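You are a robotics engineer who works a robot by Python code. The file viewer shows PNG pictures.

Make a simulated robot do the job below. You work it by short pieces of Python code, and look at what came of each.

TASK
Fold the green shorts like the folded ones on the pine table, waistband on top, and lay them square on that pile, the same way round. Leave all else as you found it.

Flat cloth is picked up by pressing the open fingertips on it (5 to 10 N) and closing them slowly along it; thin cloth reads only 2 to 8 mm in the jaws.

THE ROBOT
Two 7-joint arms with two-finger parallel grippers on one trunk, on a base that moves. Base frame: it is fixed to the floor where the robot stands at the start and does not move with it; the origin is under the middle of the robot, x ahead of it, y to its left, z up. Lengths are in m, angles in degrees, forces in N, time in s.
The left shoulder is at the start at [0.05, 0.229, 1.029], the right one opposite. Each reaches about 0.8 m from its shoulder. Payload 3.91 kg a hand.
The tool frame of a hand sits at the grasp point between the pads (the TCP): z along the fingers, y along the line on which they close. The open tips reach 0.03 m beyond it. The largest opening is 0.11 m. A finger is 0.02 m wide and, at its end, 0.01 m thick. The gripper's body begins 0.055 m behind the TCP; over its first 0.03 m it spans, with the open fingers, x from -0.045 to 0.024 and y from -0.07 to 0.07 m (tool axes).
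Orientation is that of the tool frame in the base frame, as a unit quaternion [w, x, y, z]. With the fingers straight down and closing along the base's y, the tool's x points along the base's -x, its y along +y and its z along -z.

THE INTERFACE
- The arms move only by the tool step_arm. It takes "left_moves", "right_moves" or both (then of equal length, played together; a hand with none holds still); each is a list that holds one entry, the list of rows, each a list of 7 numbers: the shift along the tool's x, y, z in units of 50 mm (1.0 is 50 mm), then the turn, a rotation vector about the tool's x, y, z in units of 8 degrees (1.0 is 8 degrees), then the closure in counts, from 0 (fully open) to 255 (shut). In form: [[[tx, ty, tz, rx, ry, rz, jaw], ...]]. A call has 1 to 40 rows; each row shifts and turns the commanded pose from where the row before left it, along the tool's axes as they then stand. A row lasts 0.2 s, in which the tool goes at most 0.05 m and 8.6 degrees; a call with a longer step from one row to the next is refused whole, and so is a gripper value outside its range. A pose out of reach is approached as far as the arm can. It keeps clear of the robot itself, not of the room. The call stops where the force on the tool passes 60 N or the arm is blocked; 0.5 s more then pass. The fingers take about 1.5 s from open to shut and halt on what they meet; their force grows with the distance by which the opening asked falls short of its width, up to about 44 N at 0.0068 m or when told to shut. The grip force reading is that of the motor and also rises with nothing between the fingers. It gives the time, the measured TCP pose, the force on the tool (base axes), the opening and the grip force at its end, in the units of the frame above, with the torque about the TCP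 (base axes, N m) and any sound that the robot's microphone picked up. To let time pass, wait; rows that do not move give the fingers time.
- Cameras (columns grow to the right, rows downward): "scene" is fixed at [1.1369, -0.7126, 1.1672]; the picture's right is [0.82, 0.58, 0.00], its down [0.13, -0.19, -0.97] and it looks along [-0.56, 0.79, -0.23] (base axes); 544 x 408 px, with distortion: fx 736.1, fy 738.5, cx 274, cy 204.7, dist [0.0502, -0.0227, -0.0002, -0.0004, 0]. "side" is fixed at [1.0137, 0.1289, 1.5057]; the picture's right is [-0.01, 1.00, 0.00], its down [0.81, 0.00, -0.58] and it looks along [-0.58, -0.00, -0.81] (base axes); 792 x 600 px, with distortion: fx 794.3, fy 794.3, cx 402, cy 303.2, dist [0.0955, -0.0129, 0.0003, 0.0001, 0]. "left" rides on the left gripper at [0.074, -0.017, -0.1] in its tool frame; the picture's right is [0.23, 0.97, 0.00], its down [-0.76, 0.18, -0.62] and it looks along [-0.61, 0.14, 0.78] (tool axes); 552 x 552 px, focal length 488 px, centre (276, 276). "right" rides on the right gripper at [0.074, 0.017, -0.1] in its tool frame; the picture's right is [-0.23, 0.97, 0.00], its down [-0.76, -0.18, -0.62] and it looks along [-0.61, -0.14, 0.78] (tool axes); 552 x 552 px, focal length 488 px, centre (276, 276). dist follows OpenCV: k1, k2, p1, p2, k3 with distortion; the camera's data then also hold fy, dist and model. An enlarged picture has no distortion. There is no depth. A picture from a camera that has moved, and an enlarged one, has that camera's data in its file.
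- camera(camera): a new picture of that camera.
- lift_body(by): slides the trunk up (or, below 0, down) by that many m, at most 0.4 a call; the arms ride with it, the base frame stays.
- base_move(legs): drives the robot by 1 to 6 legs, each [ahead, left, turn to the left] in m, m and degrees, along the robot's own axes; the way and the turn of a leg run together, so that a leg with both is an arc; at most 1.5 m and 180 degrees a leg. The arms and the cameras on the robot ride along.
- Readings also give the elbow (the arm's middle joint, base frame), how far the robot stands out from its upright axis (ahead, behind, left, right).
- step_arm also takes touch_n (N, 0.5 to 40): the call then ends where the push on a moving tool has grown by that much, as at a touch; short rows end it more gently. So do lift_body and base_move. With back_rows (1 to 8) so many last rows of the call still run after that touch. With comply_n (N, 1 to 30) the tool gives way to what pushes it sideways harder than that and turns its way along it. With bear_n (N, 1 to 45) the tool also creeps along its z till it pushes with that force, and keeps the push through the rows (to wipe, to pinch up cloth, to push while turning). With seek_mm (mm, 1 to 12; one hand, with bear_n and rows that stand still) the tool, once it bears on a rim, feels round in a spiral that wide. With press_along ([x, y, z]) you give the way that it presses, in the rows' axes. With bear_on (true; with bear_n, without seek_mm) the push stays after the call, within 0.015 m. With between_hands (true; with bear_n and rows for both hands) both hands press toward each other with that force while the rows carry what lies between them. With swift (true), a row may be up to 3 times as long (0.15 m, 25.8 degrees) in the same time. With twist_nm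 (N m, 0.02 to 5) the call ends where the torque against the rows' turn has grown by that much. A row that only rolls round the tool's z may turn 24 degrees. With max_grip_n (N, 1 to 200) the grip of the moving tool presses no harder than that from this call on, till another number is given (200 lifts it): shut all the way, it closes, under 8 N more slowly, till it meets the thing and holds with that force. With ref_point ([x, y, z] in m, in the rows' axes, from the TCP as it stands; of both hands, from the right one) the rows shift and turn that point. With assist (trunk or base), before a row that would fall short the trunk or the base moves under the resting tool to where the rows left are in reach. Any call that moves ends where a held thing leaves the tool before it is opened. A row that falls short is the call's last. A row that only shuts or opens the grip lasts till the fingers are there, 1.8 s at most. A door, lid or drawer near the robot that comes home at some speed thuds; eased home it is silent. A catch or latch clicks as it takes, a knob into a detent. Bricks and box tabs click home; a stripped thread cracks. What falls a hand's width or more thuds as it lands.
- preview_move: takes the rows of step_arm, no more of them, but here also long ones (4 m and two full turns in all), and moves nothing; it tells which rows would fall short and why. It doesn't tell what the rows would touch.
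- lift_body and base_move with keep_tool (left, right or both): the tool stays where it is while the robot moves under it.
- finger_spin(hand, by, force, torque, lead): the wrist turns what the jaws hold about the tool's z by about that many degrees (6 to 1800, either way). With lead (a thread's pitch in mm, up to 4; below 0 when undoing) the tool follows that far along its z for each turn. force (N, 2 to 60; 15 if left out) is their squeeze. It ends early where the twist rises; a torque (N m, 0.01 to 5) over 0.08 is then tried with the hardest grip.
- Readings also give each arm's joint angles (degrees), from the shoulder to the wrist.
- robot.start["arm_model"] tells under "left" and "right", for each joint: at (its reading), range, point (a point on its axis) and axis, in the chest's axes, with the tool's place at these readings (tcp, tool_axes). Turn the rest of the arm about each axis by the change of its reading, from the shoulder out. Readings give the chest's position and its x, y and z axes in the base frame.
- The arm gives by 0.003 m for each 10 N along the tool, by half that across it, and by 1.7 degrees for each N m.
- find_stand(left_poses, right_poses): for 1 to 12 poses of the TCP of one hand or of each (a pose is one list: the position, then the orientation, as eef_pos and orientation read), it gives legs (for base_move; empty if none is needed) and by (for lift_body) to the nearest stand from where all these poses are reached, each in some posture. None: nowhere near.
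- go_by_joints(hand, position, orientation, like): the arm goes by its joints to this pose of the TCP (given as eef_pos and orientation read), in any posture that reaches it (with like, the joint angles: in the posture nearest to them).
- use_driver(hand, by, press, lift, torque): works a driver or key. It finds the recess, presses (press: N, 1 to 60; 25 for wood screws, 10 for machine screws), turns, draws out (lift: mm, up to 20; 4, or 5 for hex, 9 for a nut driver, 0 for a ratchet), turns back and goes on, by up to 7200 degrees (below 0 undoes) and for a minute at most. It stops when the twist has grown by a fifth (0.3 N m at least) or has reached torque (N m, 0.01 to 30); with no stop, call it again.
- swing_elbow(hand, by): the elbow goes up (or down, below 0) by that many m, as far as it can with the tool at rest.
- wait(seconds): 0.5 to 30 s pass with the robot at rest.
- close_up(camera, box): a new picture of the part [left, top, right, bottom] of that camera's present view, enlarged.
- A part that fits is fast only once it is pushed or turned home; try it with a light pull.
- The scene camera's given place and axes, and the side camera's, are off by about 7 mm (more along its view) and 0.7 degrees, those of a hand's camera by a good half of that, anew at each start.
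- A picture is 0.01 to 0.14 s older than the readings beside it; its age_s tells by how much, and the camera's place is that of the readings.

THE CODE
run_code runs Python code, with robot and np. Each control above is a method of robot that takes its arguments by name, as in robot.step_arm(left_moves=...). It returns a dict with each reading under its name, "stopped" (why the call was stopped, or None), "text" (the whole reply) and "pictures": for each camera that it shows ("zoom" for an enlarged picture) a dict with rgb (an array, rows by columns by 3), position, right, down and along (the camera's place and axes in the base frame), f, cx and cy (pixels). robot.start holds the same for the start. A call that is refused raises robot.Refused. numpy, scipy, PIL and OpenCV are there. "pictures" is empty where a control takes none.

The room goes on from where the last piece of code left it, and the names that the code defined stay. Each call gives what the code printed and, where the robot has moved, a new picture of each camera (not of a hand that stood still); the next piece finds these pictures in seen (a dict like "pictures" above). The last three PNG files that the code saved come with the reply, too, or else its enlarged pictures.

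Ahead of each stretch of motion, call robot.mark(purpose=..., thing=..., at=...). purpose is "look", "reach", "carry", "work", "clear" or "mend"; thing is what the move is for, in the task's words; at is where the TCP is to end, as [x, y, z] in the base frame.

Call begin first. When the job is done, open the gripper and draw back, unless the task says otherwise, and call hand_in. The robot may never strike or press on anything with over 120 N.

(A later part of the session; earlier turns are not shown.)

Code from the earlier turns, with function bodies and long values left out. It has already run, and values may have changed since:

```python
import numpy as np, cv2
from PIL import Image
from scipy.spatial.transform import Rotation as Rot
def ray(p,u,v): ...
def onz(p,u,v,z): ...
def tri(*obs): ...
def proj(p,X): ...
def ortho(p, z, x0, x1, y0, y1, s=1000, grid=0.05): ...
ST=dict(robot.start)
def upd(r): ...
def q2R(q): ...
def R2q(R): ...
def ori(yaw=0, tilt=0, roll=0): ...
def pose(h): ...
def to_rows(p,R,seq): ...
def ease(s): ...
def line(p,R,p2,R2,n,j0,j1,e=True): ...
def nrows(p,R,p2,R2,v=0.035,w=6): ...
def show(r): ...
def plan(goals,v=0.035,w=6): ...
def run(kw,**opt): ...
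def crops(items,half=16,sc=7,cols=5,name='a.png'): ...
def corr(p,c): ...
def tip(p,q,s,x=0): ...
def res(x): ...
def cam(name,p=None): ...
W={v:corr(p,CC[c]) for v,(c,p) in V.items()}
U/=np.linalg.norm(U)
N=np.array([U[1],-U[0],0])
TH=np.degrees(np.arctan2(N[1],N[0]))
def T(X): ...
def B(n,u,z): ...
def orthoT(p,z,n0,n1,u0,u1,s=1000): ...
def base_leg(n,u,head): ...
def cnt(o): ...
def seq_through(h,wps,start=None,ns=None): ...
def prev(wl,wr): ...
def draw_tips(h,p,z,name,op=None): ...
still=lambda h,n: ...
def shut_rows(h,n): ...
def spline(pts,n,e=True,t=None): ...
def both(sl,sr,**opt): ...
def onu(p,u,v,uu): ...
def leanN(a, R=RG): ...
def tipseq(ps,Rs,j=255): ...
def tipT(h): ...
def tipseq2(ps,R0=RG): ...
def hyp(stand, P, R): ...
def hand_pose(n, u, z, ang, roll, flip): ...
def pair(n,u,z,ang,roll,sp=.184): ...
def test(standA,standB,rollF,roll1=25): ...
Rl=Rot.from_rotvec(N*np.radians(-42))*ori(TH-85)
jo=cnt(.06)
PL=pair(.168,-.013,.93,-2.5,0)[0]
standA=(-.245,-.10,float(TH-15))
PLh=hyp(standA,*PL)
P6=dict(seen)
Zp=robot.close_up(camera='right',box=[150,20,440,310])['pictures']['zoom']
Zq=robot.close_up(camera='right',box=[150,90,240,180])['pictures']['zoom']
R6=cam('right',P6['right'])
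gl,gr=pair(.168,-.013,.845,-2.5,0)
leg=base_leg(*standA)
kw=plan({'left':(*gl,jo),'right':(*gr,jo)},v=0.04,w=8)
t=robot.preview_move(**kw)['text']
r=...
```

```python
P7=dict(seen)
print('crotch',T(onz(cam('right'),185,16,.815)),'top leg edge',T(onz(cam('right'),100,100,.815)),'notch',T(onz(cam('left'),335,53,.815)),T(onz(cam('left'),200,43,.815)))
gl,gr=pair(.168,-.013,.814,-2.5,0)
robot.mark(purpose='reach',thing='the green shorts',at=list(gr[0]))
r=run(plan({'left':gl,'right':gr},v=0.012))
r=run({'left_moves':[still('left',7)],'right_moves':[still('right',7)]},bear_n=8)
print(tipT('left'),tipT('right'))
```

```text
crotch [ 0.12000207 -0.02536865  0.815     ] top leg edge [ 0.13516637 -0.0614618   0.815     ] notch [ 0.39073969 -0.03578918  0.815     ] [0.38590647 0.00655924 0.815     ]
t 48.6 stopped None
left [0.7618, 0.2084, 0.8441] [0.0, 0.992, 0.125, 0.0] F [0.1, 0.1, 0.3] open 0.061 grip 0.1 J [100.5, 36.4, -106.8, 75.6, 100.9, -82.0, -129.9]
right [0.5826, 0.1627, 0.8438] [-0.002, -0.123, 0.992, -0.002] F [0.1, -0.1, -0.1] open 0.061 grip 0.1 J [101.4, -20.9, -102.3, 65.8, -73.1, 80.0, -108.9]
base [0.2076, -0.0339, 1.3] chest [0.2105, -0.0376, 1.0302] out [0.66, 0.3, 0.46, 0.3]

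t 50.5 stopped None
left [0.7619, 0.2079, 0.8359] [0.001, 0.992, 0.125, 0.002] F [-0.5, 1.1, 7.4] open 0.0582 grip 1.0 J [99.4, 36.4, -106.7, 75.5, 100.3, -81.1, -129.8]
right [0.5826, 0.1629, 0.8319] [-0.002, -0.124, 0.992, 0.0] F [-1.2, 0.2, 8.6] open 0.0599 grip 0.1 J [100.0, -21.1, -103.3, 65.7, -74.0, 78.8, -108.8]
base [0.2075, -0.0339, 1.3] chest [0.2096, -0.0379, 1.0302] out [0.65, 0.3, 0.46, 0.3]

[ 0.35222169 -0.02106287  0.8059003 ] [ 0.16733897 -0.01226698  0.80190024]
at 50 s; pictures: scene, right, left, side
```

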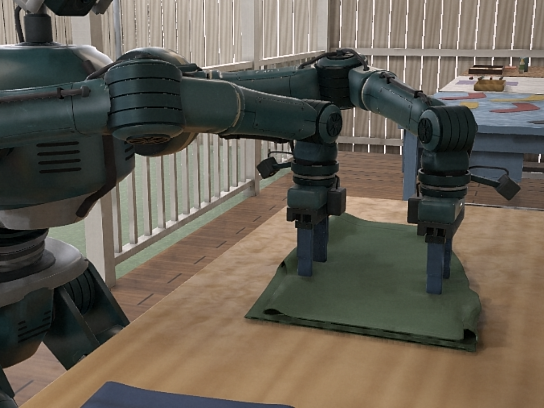

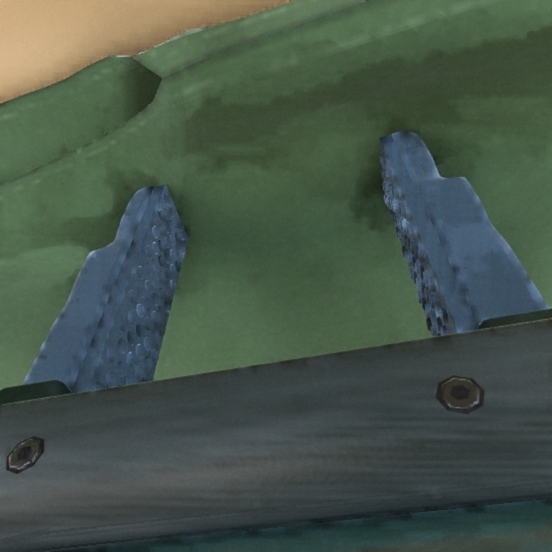

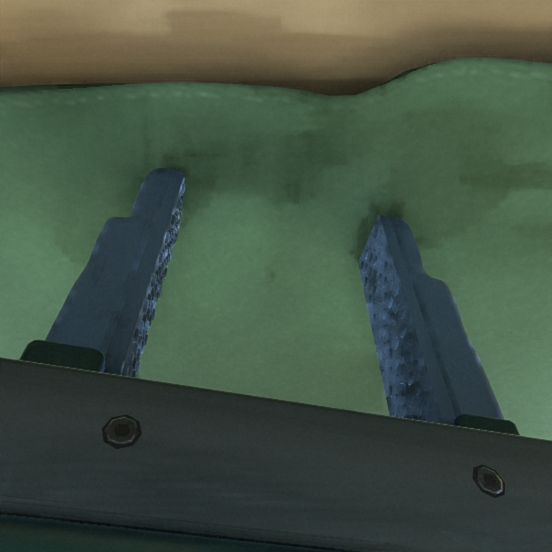

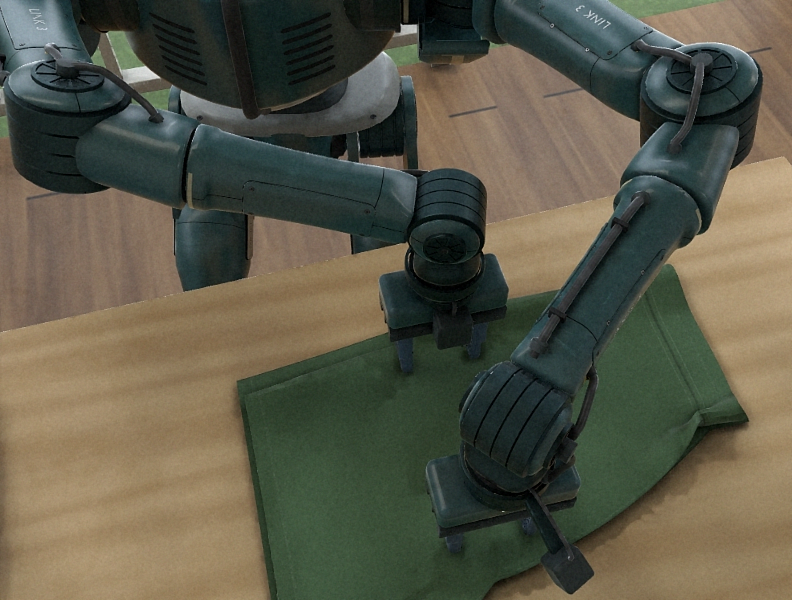

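```python
robot.mark(purpose='work',thing='the green shorts',at=list(pose('right')[0]))
rows=[[0,0,0,0,0,0,float(cnt(o))] for o in(.052,.044,.036,.028,.02,0,0)]
r=run({'left_moves':[rows],'right_moves':[rows]},bear_n=8)
print(tipT('left'),tipT('right'))
Za=robot.close_up(camera='scene',box=[235,190,495,385])['pictures']['zoom'];Image.fromarray(Za['rgb']).save('a.png')
```

```text
t 57.8 stopped None
left [0.761, 0.2067, 0.8369] [-0.002, 0.992, 0.124, 0.001] F [-2.0, -1.2, 8.0] open 0.0081 grip 33.3 J [99.5, 36.3, -106.6, 75.7, 100.0, -81.5, -129.4]
right [0.5835, 0.1626, 0.8321] [-0.001, -0.125, 0.992, -0.002] F [0.8, -0.2, 8.2] open 0.007 grip 18.8 J [100.0, -21.1, -103.3, 65.7, -74.2, 79.0, -109.1]
base [0.2076, -0.0339, 1.3] chest [0.2097, -0.0381, 1.0301] out [0.65, 0.3, 0.46, 0.3]

[ 0.35098447 -0.02176439  0.8069003 ] [ 0.16815313 -0.01294257  0.8021003 ]
at 58 s; pictures: scene, right, left, side, a.png
```

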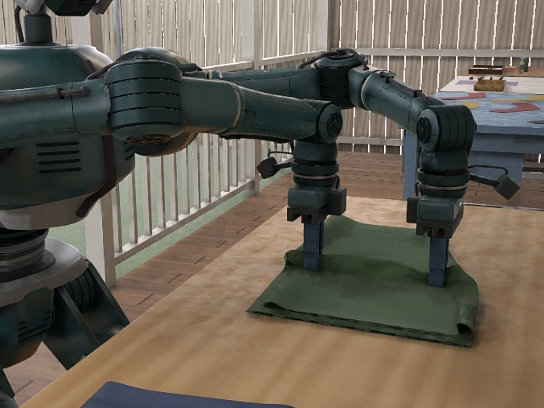

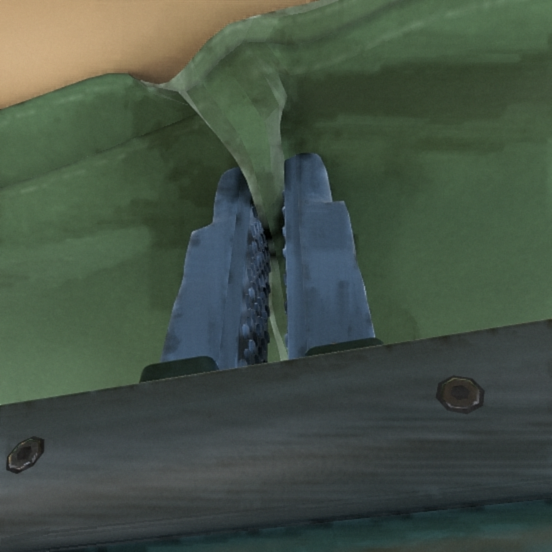

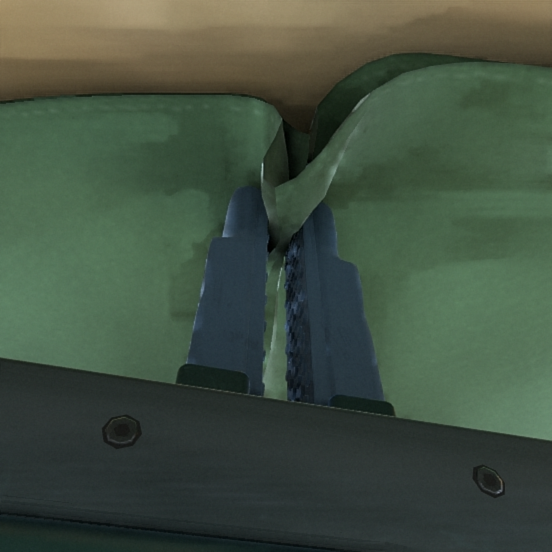

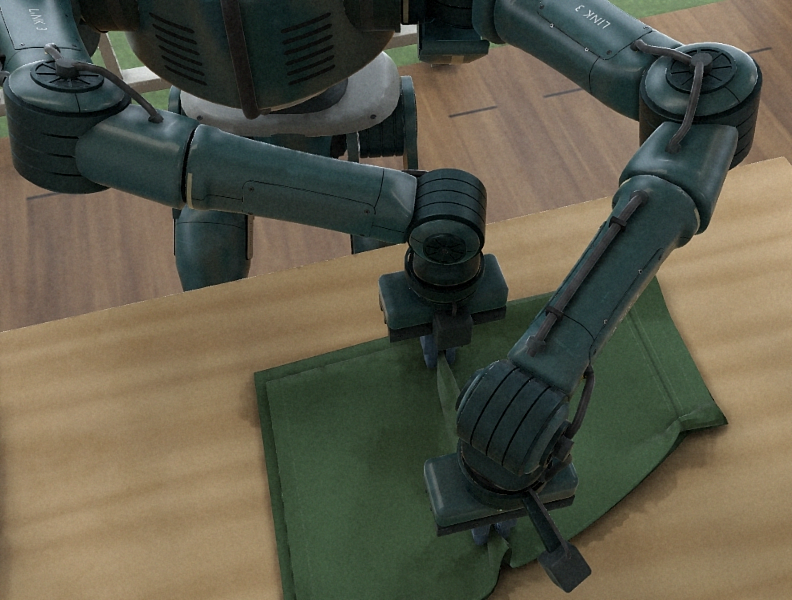

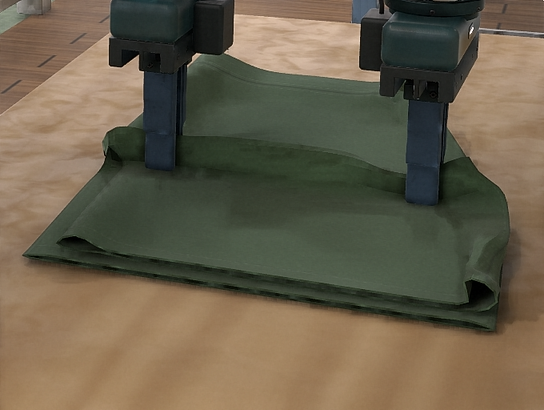

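```python
def pair2(n,u,z,ang,roll,sp=.182,dz=.004):
    a=np.radians(ang)
    return hand_pose(n+sp*np.cos(a),u+sp*np.sin(a),z+dz,ang,roll,True),hand_pose(n,u,z,ang,roll,False)
def pair_kw(ps,j=None):
    sl=[];sr=[]
    for p in ps:
        l,r_=pair2(*p[:5]);jj=p[5] if len(p)>5 else j
        sl.append((*l,jj));sr.append((*r_,jj))
    return both(sl,sr)
ps=spline([[.168,-.013,.802,-2.6,0],[.167,-.011,.84,-2.3,2],[.163,-.002,.89,-1,7]],8)
kw=pair_kw(ps,255)
t=robot.preview_move(**kw)['text'];print(t)
if 'every row' in t:
    robot.mark(purpose='work',thing='the green shorts',at=list(pair2(*ps[-1])[1][0]))
    r=run(kw);print(tipT('left'),tipT('right'))
    Za=robot.close_up(camera='scene',box=[235,170,495,365])['pictures']['zoom'];Image.fromarray(Za['rgb']).save('a.png')
```

```text
every row is in reach
t 59.9 stopped None
left [0.7518, 0.2196, 0.9192] [-0.056, 0.989, 0.139, -0.011] F [-1.3, -0.4, -0.7] open 0.0076 grip 31.4 J [108.4, 35.0, -106.2, 74.7, 102.1, -94.3, -128.0]
right [0.5769, 0.1676, 0.9165] [-0.009, -0.138, 0.988, 0.062] F [1.3, 0.4, -1.1] open 0.007 grip 18.0 J [106.1, -16.1, -93.7, 69.6, -70.2, 81.1, -110.0]
base [0.2076, -0.0339, 1.3] chest [0.2107, -0.0372, 1.0302] out [0.65, 0.3, 0.46, 0.3]

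[ 0.34568366 -0.00345082  0.88939528] [ 0.16339508 -0.00238822  0.88673571]
at 60 s; pictures: scene, right, left, side, a.png
```

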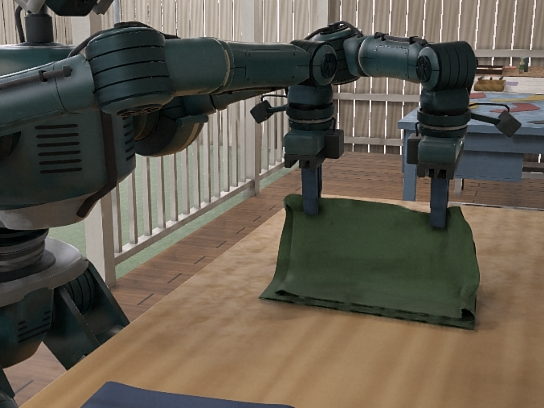

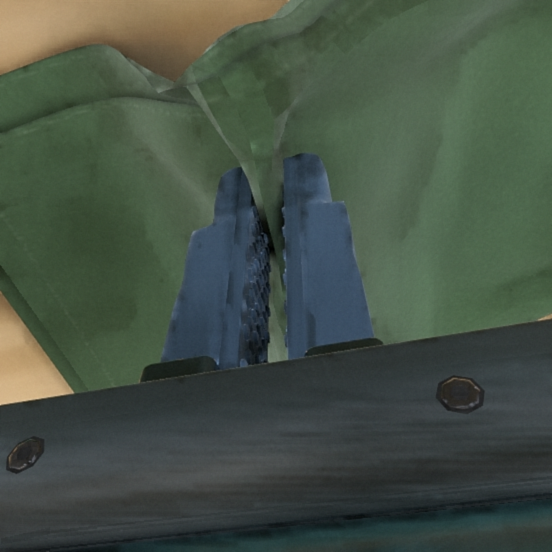

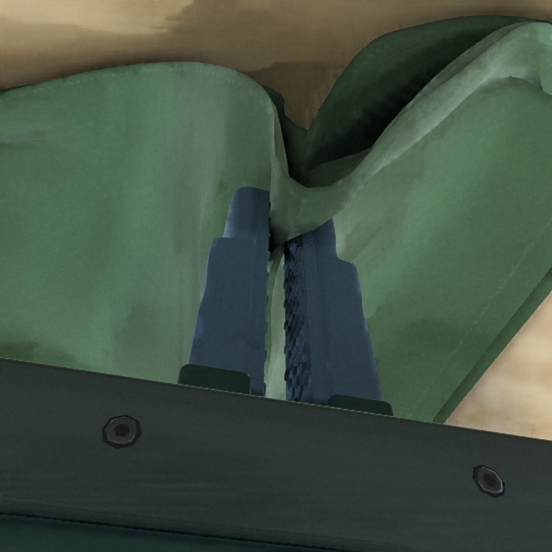

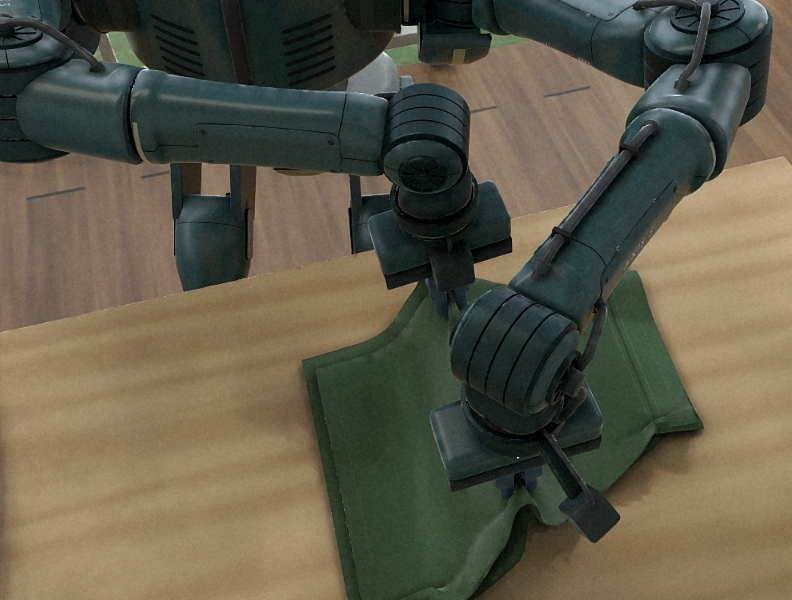

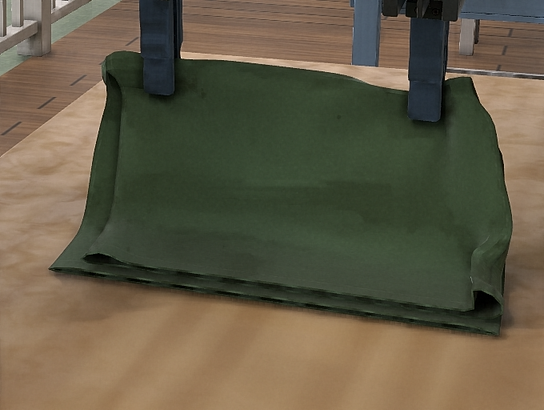

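```python
ps=spline([[.163,-.002,.888,-1,7],[.153,.025,.95,1.5,16],[.142,.065,1.0,3.6,25]],9)
kw=pair_kw(ps,255)
t=robot.preview_move(**kw)['text'];print(t)
if 'every row' in t:
    robot.mark(purpose='work',thing='the green shorts',at=list(pair2(*ps[-1])[1][0]))
    r=run(kw);print(tipT('left'),tipT('right'))
    Za=robot.close_up(camera='scene',box=[205,90,525,330])['pictures']['zoom'];Image.fromarray(Za['rgb']).save('a.png')
```

```text
every row is in reach
t 62.3 stopped None
left [0.7114, 0.2801, 1.0314] [-0.215, 0.961, 0.17, -0.037] F [-1.8, -0.7, -1.2] open 0.0076 grip 30.8 J [126.2, 32.5, -118.8, 73.2, 104.2, -111.7, -131.0]
right [0.5399, 0.2182, 1.0266] [-0.038, -0.171, 0.962, 0.21] F [1.5, 0.5, -1.4] open 0.0067 grip 17.6 J [110.2, -17.4, -79.5, 65.1, -64.4, 79.0, -112.9]
base [0.2076, -0.0339, 1.3] chest [0.2108, -0.0374, 1.0299] out [0.62, 0.3, 0.45, 0.3]

[0.32394429 0.07548044 1.0042556 ] [0.14177175 0.06547217 0.99933201]
at 62 s; pictures: scene, right, left, side, a.png
```

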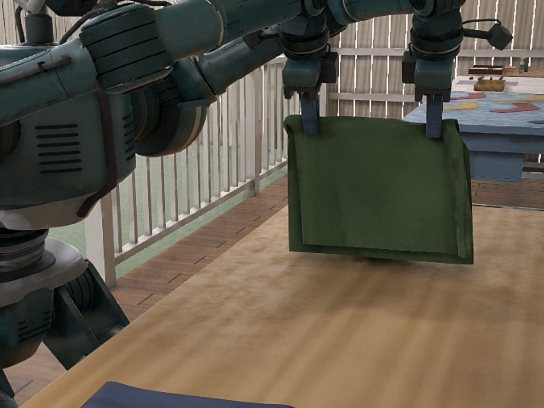

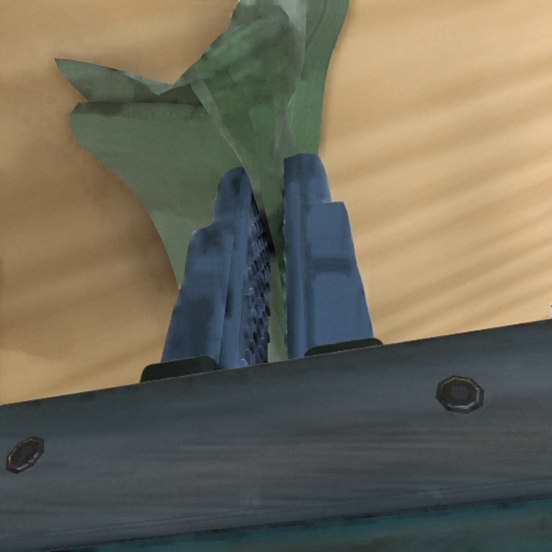

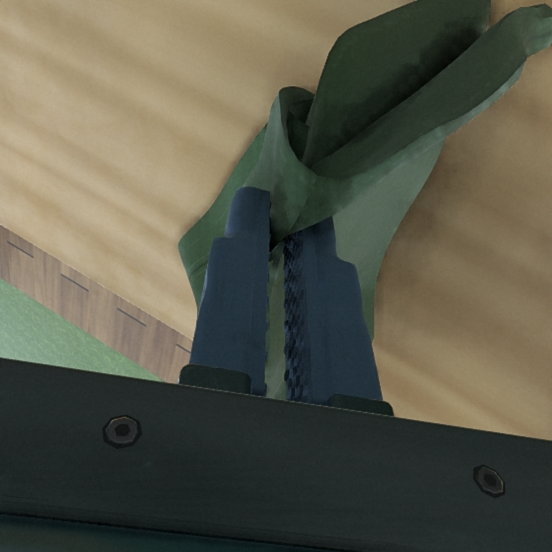

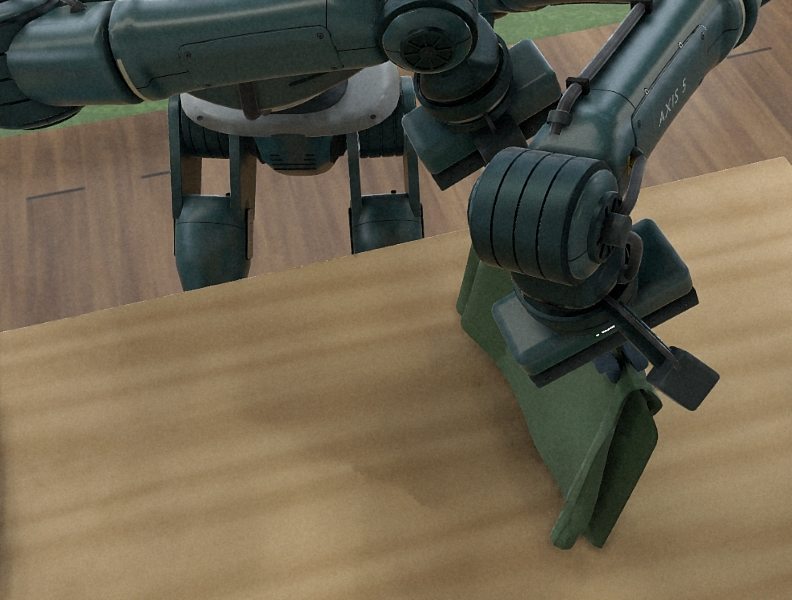

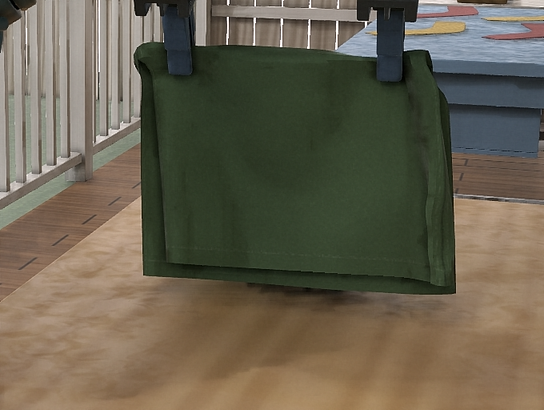

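```python
P8=dict(seen)
Sd=cam('side');Sc=cam('scene');Lc=cam('left');Rc=cam('right')
for lab,o in [('lower outer',[(Sd,601,547),(Sc,473,264)]),('upper outer',[(Sd,560,547),(Sc,465,259)]),('lower inner',[(Rc,55,60),(Sc,290,251)]),('upper inner',[(Rc,72,110),(Sc,303,245)])]:
    X,e=tri(*o);print(lab,np.round(T(X),3),e)
print('waist',T(onz(Lc,180,245,.81)))
Za=robot.close_up(camera='side',box=[430,220,730,560])['pictures']['zoom'];Image.fromarray(Za['rgb']).save('a.png')
```

```text
lower outer [0.392 0.066 0.809] [0.0002, 0.0002]
upper outer [0.385 0.026 0.827] [0.0026, 0.0026]
lower inner [0.118 0.023 0.813] [0.0003, 0.0003]
upper inner [0.141 0.021 0.826] [0.0008, 0.0008]
waist [0.1222195  0.20366144 0.81      ]
at 66 s; pictures: a.png
```

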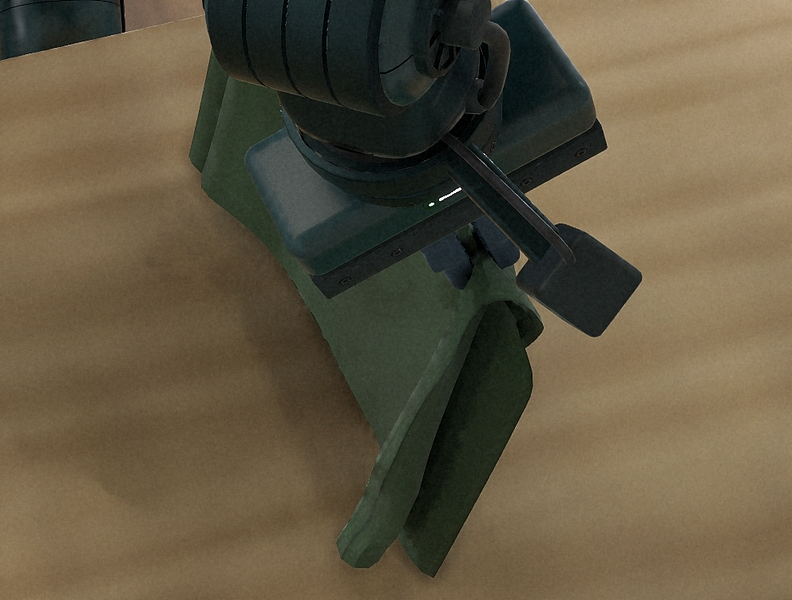

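```python
x,y,h=ST['robot x, y, heading'];sA=(*T([x,y,0])[:2],h);print(sA)
for trav,rf in((.60,45),(.61,45),(.61,50),(.62,50)):
    sB=(-.243,sA[1]-trav,h)
    steps=[(sA,pair2(.14,.04,.968,3.6,27)),(sB,pair2(.146,-.64,.905,3.6,(27+rf)/2)),(sB,pair2(.15,-.704,.855,3.6,rf)),(sB,pair2(.153,-.765,.862,3.6,rf-25)),(sB,pair2(.153,-.77,.95,3.6,0))]
    print(trav,rf);prev([(*hyp(s,*p[0]),255) for s,p in steps],[(*hyp(s,*p[1]),255) for s,p in steps])
```

```text
(np.float64(-0.24839838523128807), np.float64(-0.09240756498616981), 1.3)
0.6 45
every row is in reach
0.61 45
every row is in reach
0.61 50
every row is in reach
0.62 50
every row is in reach
at 66 s; pictures: scene, side
```

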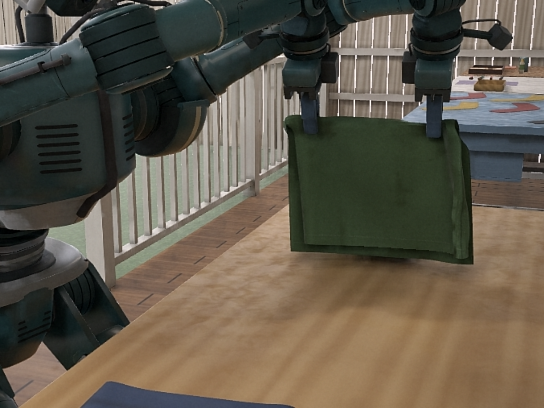

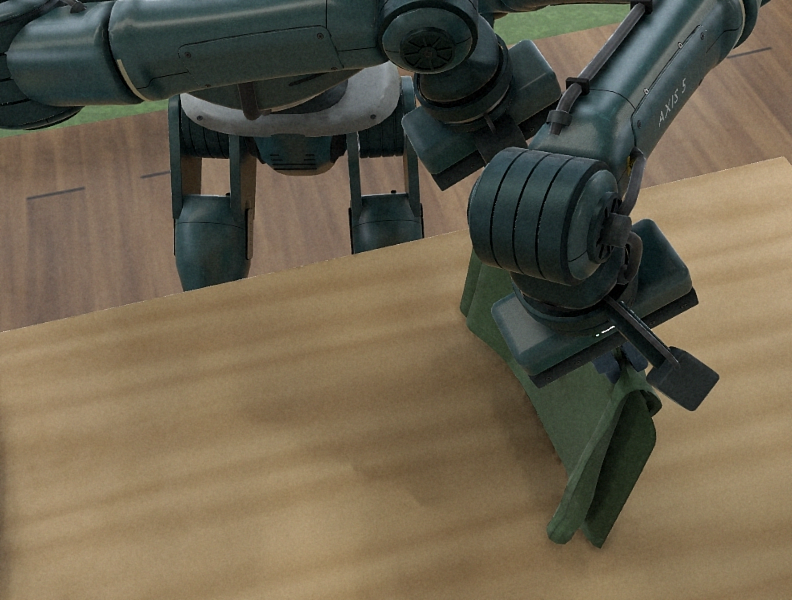

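```python
robot.mark(purpose='carry',thing='the green shorts',at=list(pair2(.15,-.704,.855,3.6,48)[1][0]))
ps=spline([[.142,.065,1.0,3.6,25],[.141,.05,.988,3.6,26],[.14,.035,.97,3.6,27]],3)
r=run(pair_kw(ps,255))
leg=base_leg(-.246,sA[1]-.30,1.3);print(leg)
r=upd(robot.base_move(legs=[leg]));show(r)
print(T([*ST['robot x, y, heading'][:2],0]),tipT('left'),tipT('right'))
```

```text
t 66.7 stopped None
left [0.7179, 0.2509, 1.0001] [-0.23, 0.957, 0.175, -0.042] F [-0.9, -0.4, -0.6] open 0.0073 grip 30.4 J [122.0, 28.8, -118.2, 73.5, 104.3, -110.2, -125.9]
right [0.5481, 0.1878, 0.9968] [-0.043, -0.173, 0.957, 0.23] F [0.8, 0.5, -0.8] open 0.0067 grip 17.5 J [105.3, -9.5, -81.3, 76.2, -66.7, 74.2, -111.8]
base [0.2076, -0.0339, 1.3] chest [0.2108, -0.0372, 1.0299] out [0.62, 0.3, 0.43, 0.3]

[0.08240852673160019, -0.2884693865449934, 0.0]
t 69.8 stopped None
left [0.8064, -0.0395, 1.0002] [-0.229, 0.957, 0.171, -0.041] F [-1.3, -0.1, -0.9] open 0.0073 grip 30.9 J [122.1, 28.8, -118.2, 73.5, 104.3, -110.2, -126.0]
right [0.6358, -0.1014, 0.9966] [-0.043, -0.17, 0.957, 0.229] F [1.5, 0.4, -1.1] open 0.0067 grip 17.1 J [105.3, -9.5, -81.3, 76.3, -66.7, 74.2, -111.7]
base [0.2932, -0.3271, 0.8] chest [0.2976, -0.3248, 1.0299] out [0.62, 0.3, 0.43, 0.3]

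[-0.25111745 -0.39783547  0.        ] [ 0.32244361 -0.2571386   0.97344988] [ 0.14113418 -0.26712005  0.96986053]
at 70 s; pictures: scene, right, left, side
```

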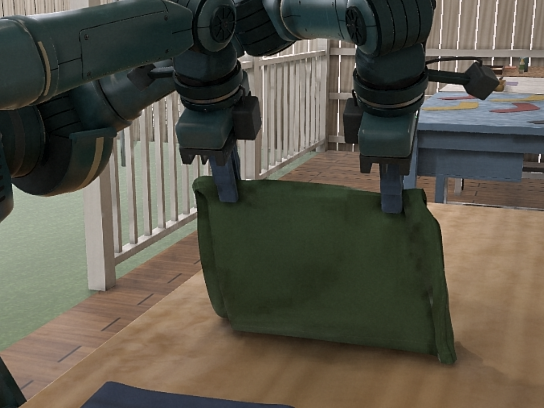

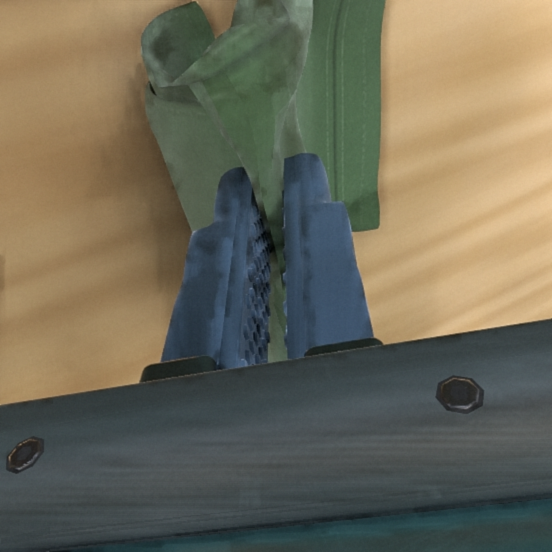

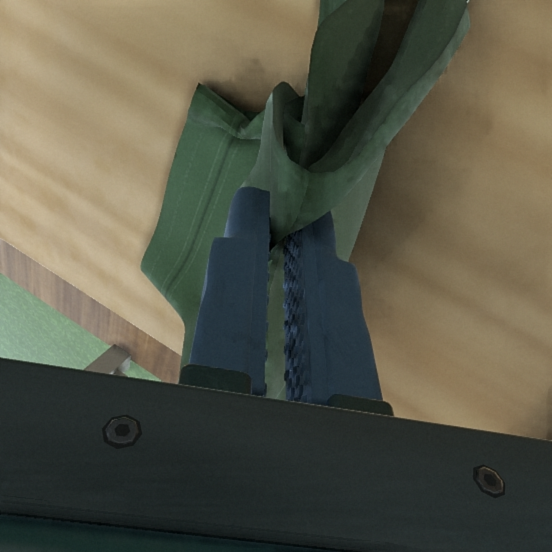

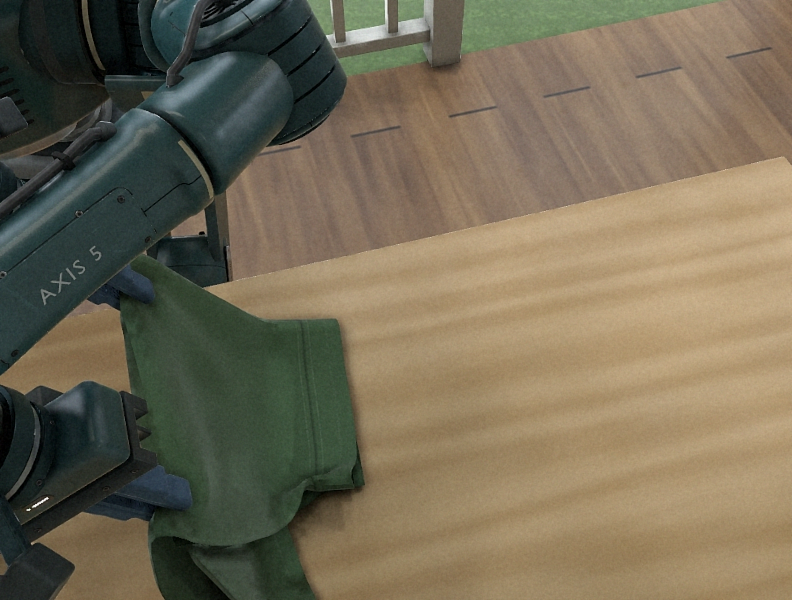

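```python
P9=dict(seen)
Za=robot.close_up(camera='scene',box=[180,165,480,390])['pictures']['zoom'];Image.fromarray(Za['rgb']).save('a.png')
Zb=robot.close_up(camera='scene',box=[380,290,490,375])['pictures']['zoom'];Image.fromarray(Zb['rgb']).save('b.png')
Zc=robot.close_up(camera='left',box=[260,0,500,240])['pictures']['zoom'];Image.fromarray(Zc['rgb']).save('c.png')
Sd=cam('side');Sc=cam('scene');Lc=cam('left');Rc=cam('right')
print('outer corner',T(onz(Sc,450,363,.80)),'inner',T(onz(Sc,233,330,.80)),'mid',T(onz(Sc,350,345,.80)))
print('waist',T(onz(Sd,338,319,.82)),T(onz(Sd,364,487,.805)))
```

```text
outer corner [ 0.39201394 -0.25758846  0.8       ] inner [ 0.13516184 -0.25473761  0.8       ] mid [ 0.27855249 -0.24947389  0.8       ]
waist [ 0.10166092 -0.10054155  0.82      ] [ 0.28091497 -0.11944886  0.805     ]
at 70 s; pictures: a.png, b.png, c.png
```

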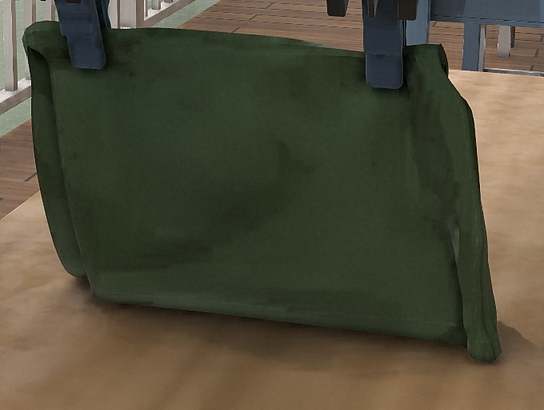

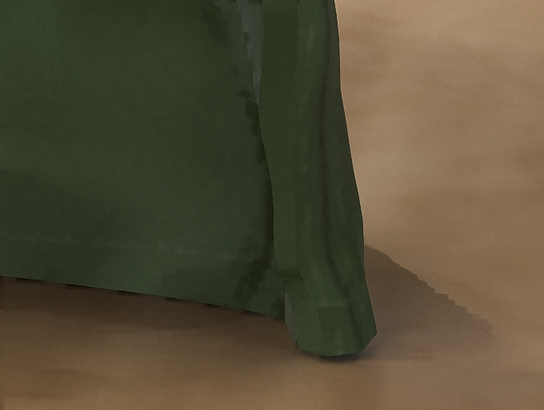

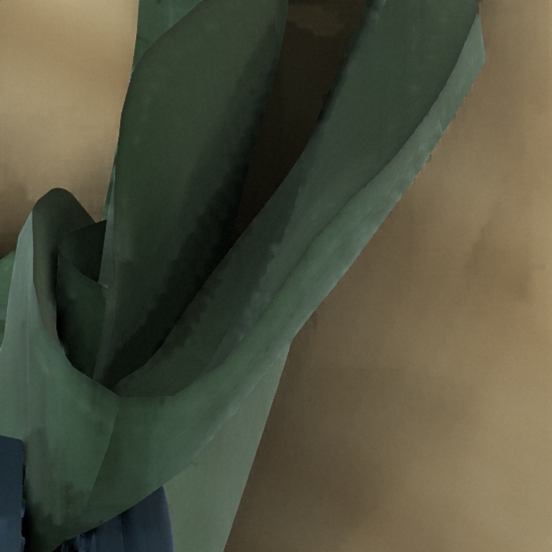

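```python
sB=(-.26,-.703,0.8)
steps=[pair2(.141,-.64,.905,4,38),pair2(.151,-.704,.855,4,48),pair2(.153,-.765,.862,3.6,23),pair2(.153,-.77,.95,3.6,0)]
r=prev([(*hyp(sB,*p[0]),255) for p in steps],[(*hyp(sB,*p[1]),255) for p in steps])
if 'every row' in r['text']:
    robot.mark(purpose='carry',thing='the green shorts',at=list(pair2(.15,-.704,.855,3.6,48)[1][0]))
    leg=base_leg(*sB);print(leg)
    r=upd(robot.base_move(legs=[leg]));show(r)
    print(T([*ST['robot x, y, heading'][:2],0]),tipT('left'),tipT('right'))
```

```text
every row is in reach
[0.07550026233134892, -0.29581074840729227, 0.0]
t 73.2 stopped None
left [0.8876, -0.3187, 1.0002] [-0.229, 0.957, 0.175, -0.042] F [-1.3, -0.1, -1.1] open 0.0073 grip 30.1 J [122.1, 28.8, -118.2, 73.5, 104.3, -110.2, -125.9]
right [0.7171, -0.3815, 0.9964] [-0.043, -0.173, 0.957, 0.229] F [1.2, 0.6, -1.0] open 0.0067 grip 17.6 J [105.3, -9.5, -81.3, 76.3, -66.6, 74.2, -111.7]
base [0.38, -0.6035, 1.3] chest [0.3806, -0.6069, 1.0296] out [0.62, 0.3, 0.43, 0.3]

[-0.24783605 -0.68752571  0.        ] [ 0.31944283 -0.54789923  0.97345009] [ 0.13804067 -0.55877379  0.96965718]
at 73 s; pictures: scene, right, left, side
```

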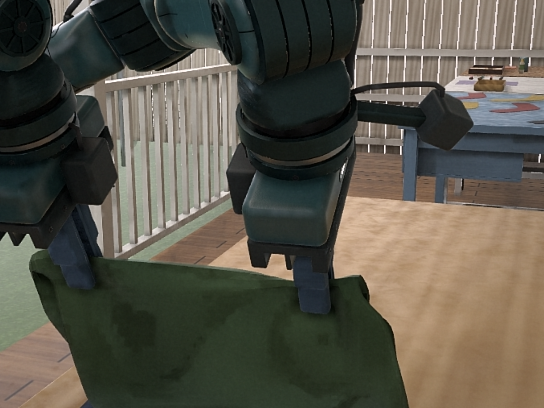

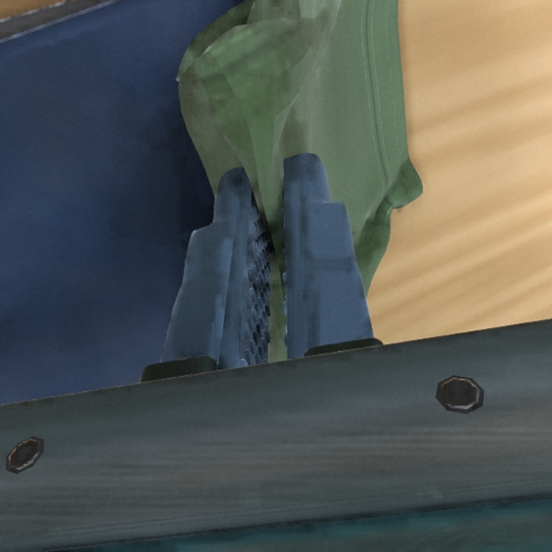

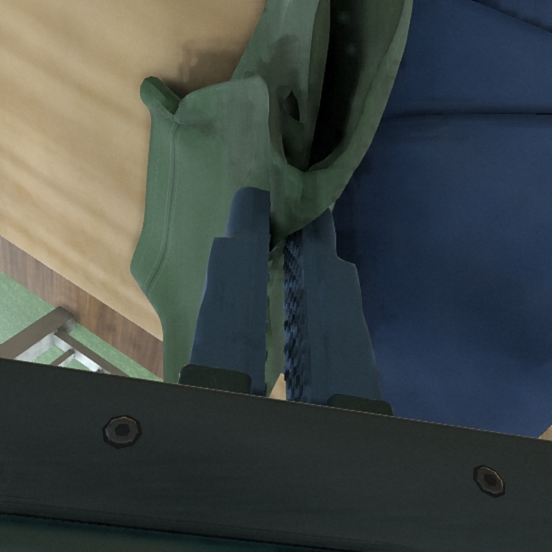

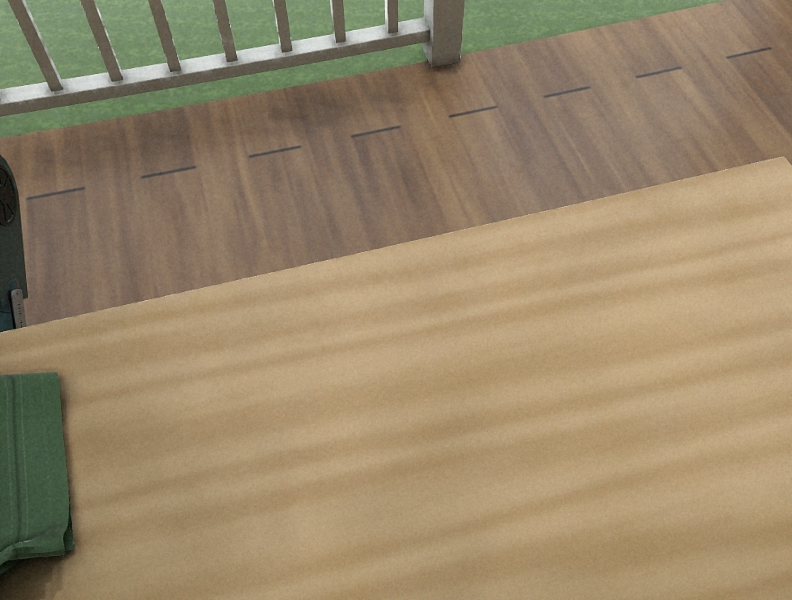

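```python
P10=dict(seen)
Sd=cam('side');Sc=cam('scene');Lc=cam('left');Rc=cam('right')
print('waist',T(onz(Sd,58,373,.82)),T(onz(Sd,74,551,.805)))
print('blue near edge',T(onz(Rc,0,43,.824)),T(onz(Rc,110,2,.824)))
print('blue curve',T(onz(Lc,390,115,.826)),T(onz(Lc,550,114,.826)),'fold',T(onz(Lc,545,430,.826)))
a=orthoT(Rc,.826,-.02,.5,-.85,-.35,1200);b=orthoT(Lc,.826,-.02,.5,-.85,-.35,1200);c=orthoT(W['R1'],.826,-.02,.5,-.85,-.35,1200)
Image.fromarray(np.hstack([a,b,c])).save('a.png')
```

```text
waist [ 0.08755389 -0.37787789  0.82      ] [ 0.26480804 -0.37467128  0.805     ]
blue near edge [ 0.09454303 -0.61472659  0.824     ] [ 0.08980615 -0.56213865  0.824     ]
blue curve [ 0.31385028 -0.54884028  0.826     ] [ 0.34652598 -0.61945079  0.826     ] fold [ 0.17456745 -0.72935453  0.826     ]
at 73 s; pictures: a.png
```

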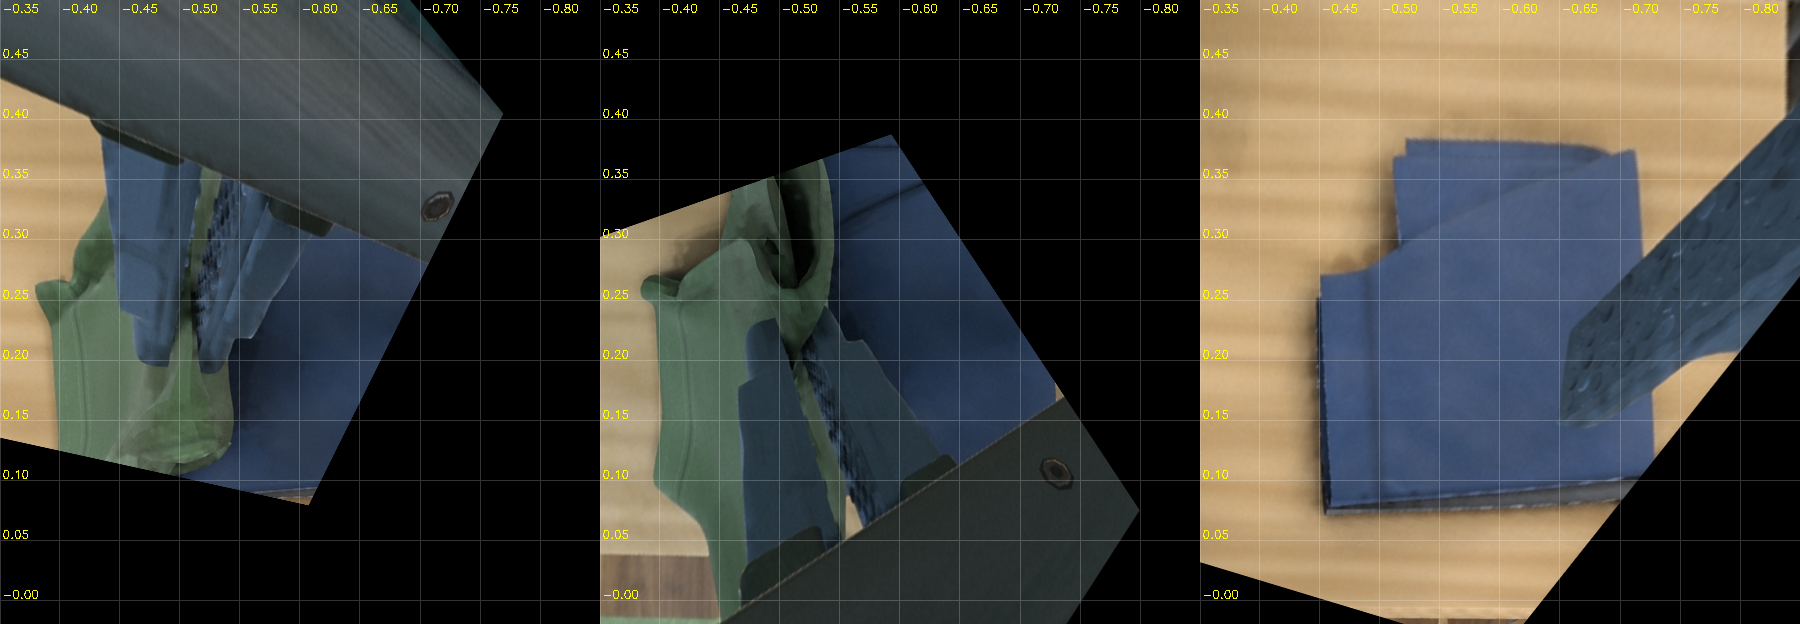

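```python
t0=tipT('right')
ps=spline([[*t0,3.5,27],[.143,-.62,.936,3.8,34],[.148,-.673,.892,4,42],[.1505,-.701,.854,4,48]],14)
kw=pair_kw(ps,255)
t=robot.preview_move(**kw)['text'];print(t)
if 'every row' in t:
    robot.mark(purpose='carry',thing='the green shorts',at=list(pair2(*ps[-1])[1][0]))
    r=run(kw);print(tipT('left'),tipT('right'))
```

```text
every row is in reach
t 77.1 stopped None
left [0.943, -0.4575, 0.8779] [-0.401, 0.898, 0.164, -0.071] F [-0.9, 0.6, -0.4] open 0.0073 grip 28.6 J [95.6, -14.8, -136.7, 21.4, 104.3, -115.2, -136.0]
right [0.7728, -0.5224, 0.8742] [-0.075, -0.165, 0.899, 0.398] F [-0.3, 0.7, 0.0] open 0.0067 grip 17.7 J [78.9, 24.0, -81.5, 98.4, -68.1, 58.0, -134.2]
base [0.3799, -0.6034, 1.3] chest [0.3802, -0.6067, 1.0301] out [0.68, 0.3, 0.3, 0.4]

[ 0.33193564 -0.68805276  0.85785906] [ 0.14998764 -0.70115529  0.85404711]
at 77 s; pictures: scene, right, left, side
```

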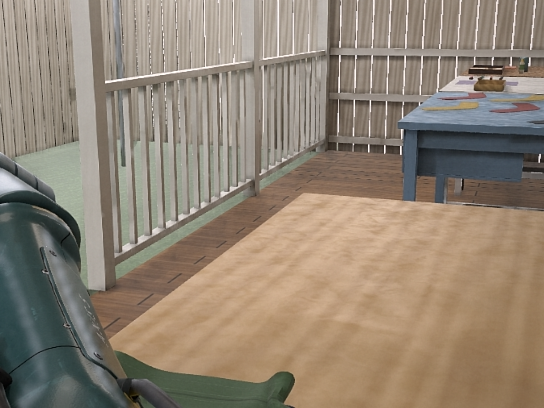

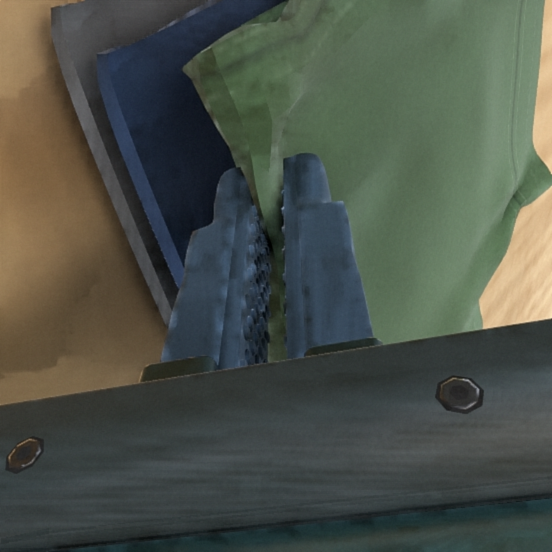

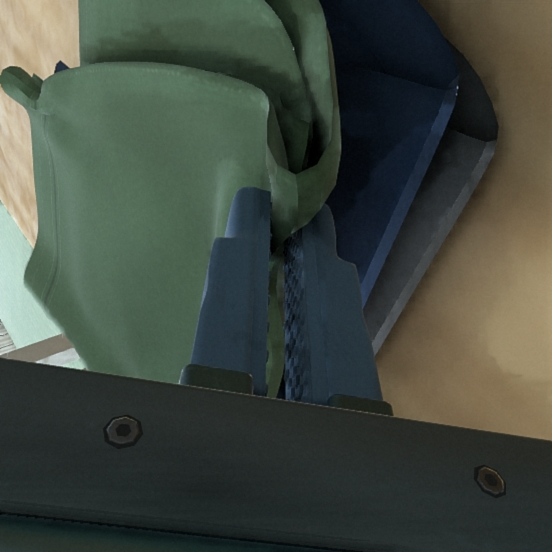

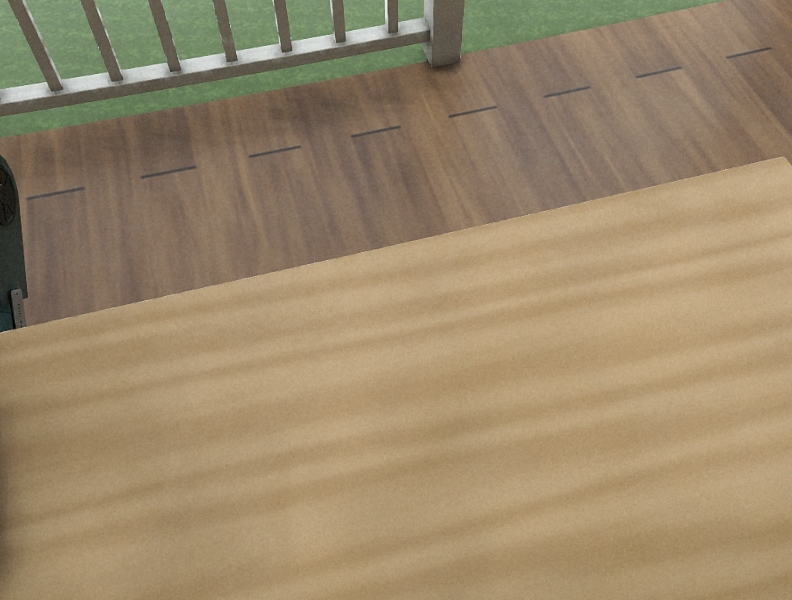

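```python
P11=dict(seen)
Sc=cam('scene');Lc=cam('left');Rc=cam('right')
for lab,o in [('waist near',[(Sc,114,351),(Lc,23,278)]),('waist far top',[(Sc,285,373),(Lc,8,70)]),('band far',[(Lc,42,95),(Rc,517,200)]),('blue wc',[(Lc,60,61),(W['R1'],294.5,239)]),('blue far fold',[(Lc,458,88),(W['R1'],135,332)])]:
    X,e=tri(*o);print(lab,np.round(T(X),3),e)
print('blue near fold corner',T(onz(Rc,97,54,.824)),'grey',T(onz(Rc,52,7,.807)),'green fold corner',T(onz(Rc,184,68,.862)))
print('blue far fold corner',T(onz(Lc,458,88,.824)),'grey',T(onz(Lc,496,141,.807)))
Za=robot.close_up(camera='left',box=[0,0,200,200])['pictures']['zoom'];Image.fromarray(Za['rgb']).save('a.png')
Zb=robot.close_up(camera='right',box=[90,0,330,240])['pictures']['zoom'];Image.fromarray(Zb['rgb']).save('b.png')
Zc=robot.close_up(camera='scene',box=[100,300,320,408])['pictures']['zoom'];Image.fromarray(Zc['rgb']).save('c.png')
```

```text
waist near [ 0.094 -0.454  0.856] [0.0001, 0.0001]
waist far top [ 0.256 -0.422  0.845] [0.0, 0.0]
band far [ 0.265 -0.478  0.847] [0.0023, 0.0023]
blue wc [ 0.274 -0.451  0.822] [0.0001, 0.0001]
blue far fold [ 0.378 -0.712  0.825] [0.0006, 0.0006]
blue near fold corner [ 0.10249441 -0.72321729  0.824     ] grey [ 0.09070052 -0.72220176  0.807     ] green fold corner [ 0.10507644 -0.7245193   0.862     ]
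blue far fold corner [ 0.37837679 -0.7112184   0.824     ] grey [ 0.36651684 -0.72271047  0.807     ]
at 77 s; pictures: a.png, b.png, c.png
```

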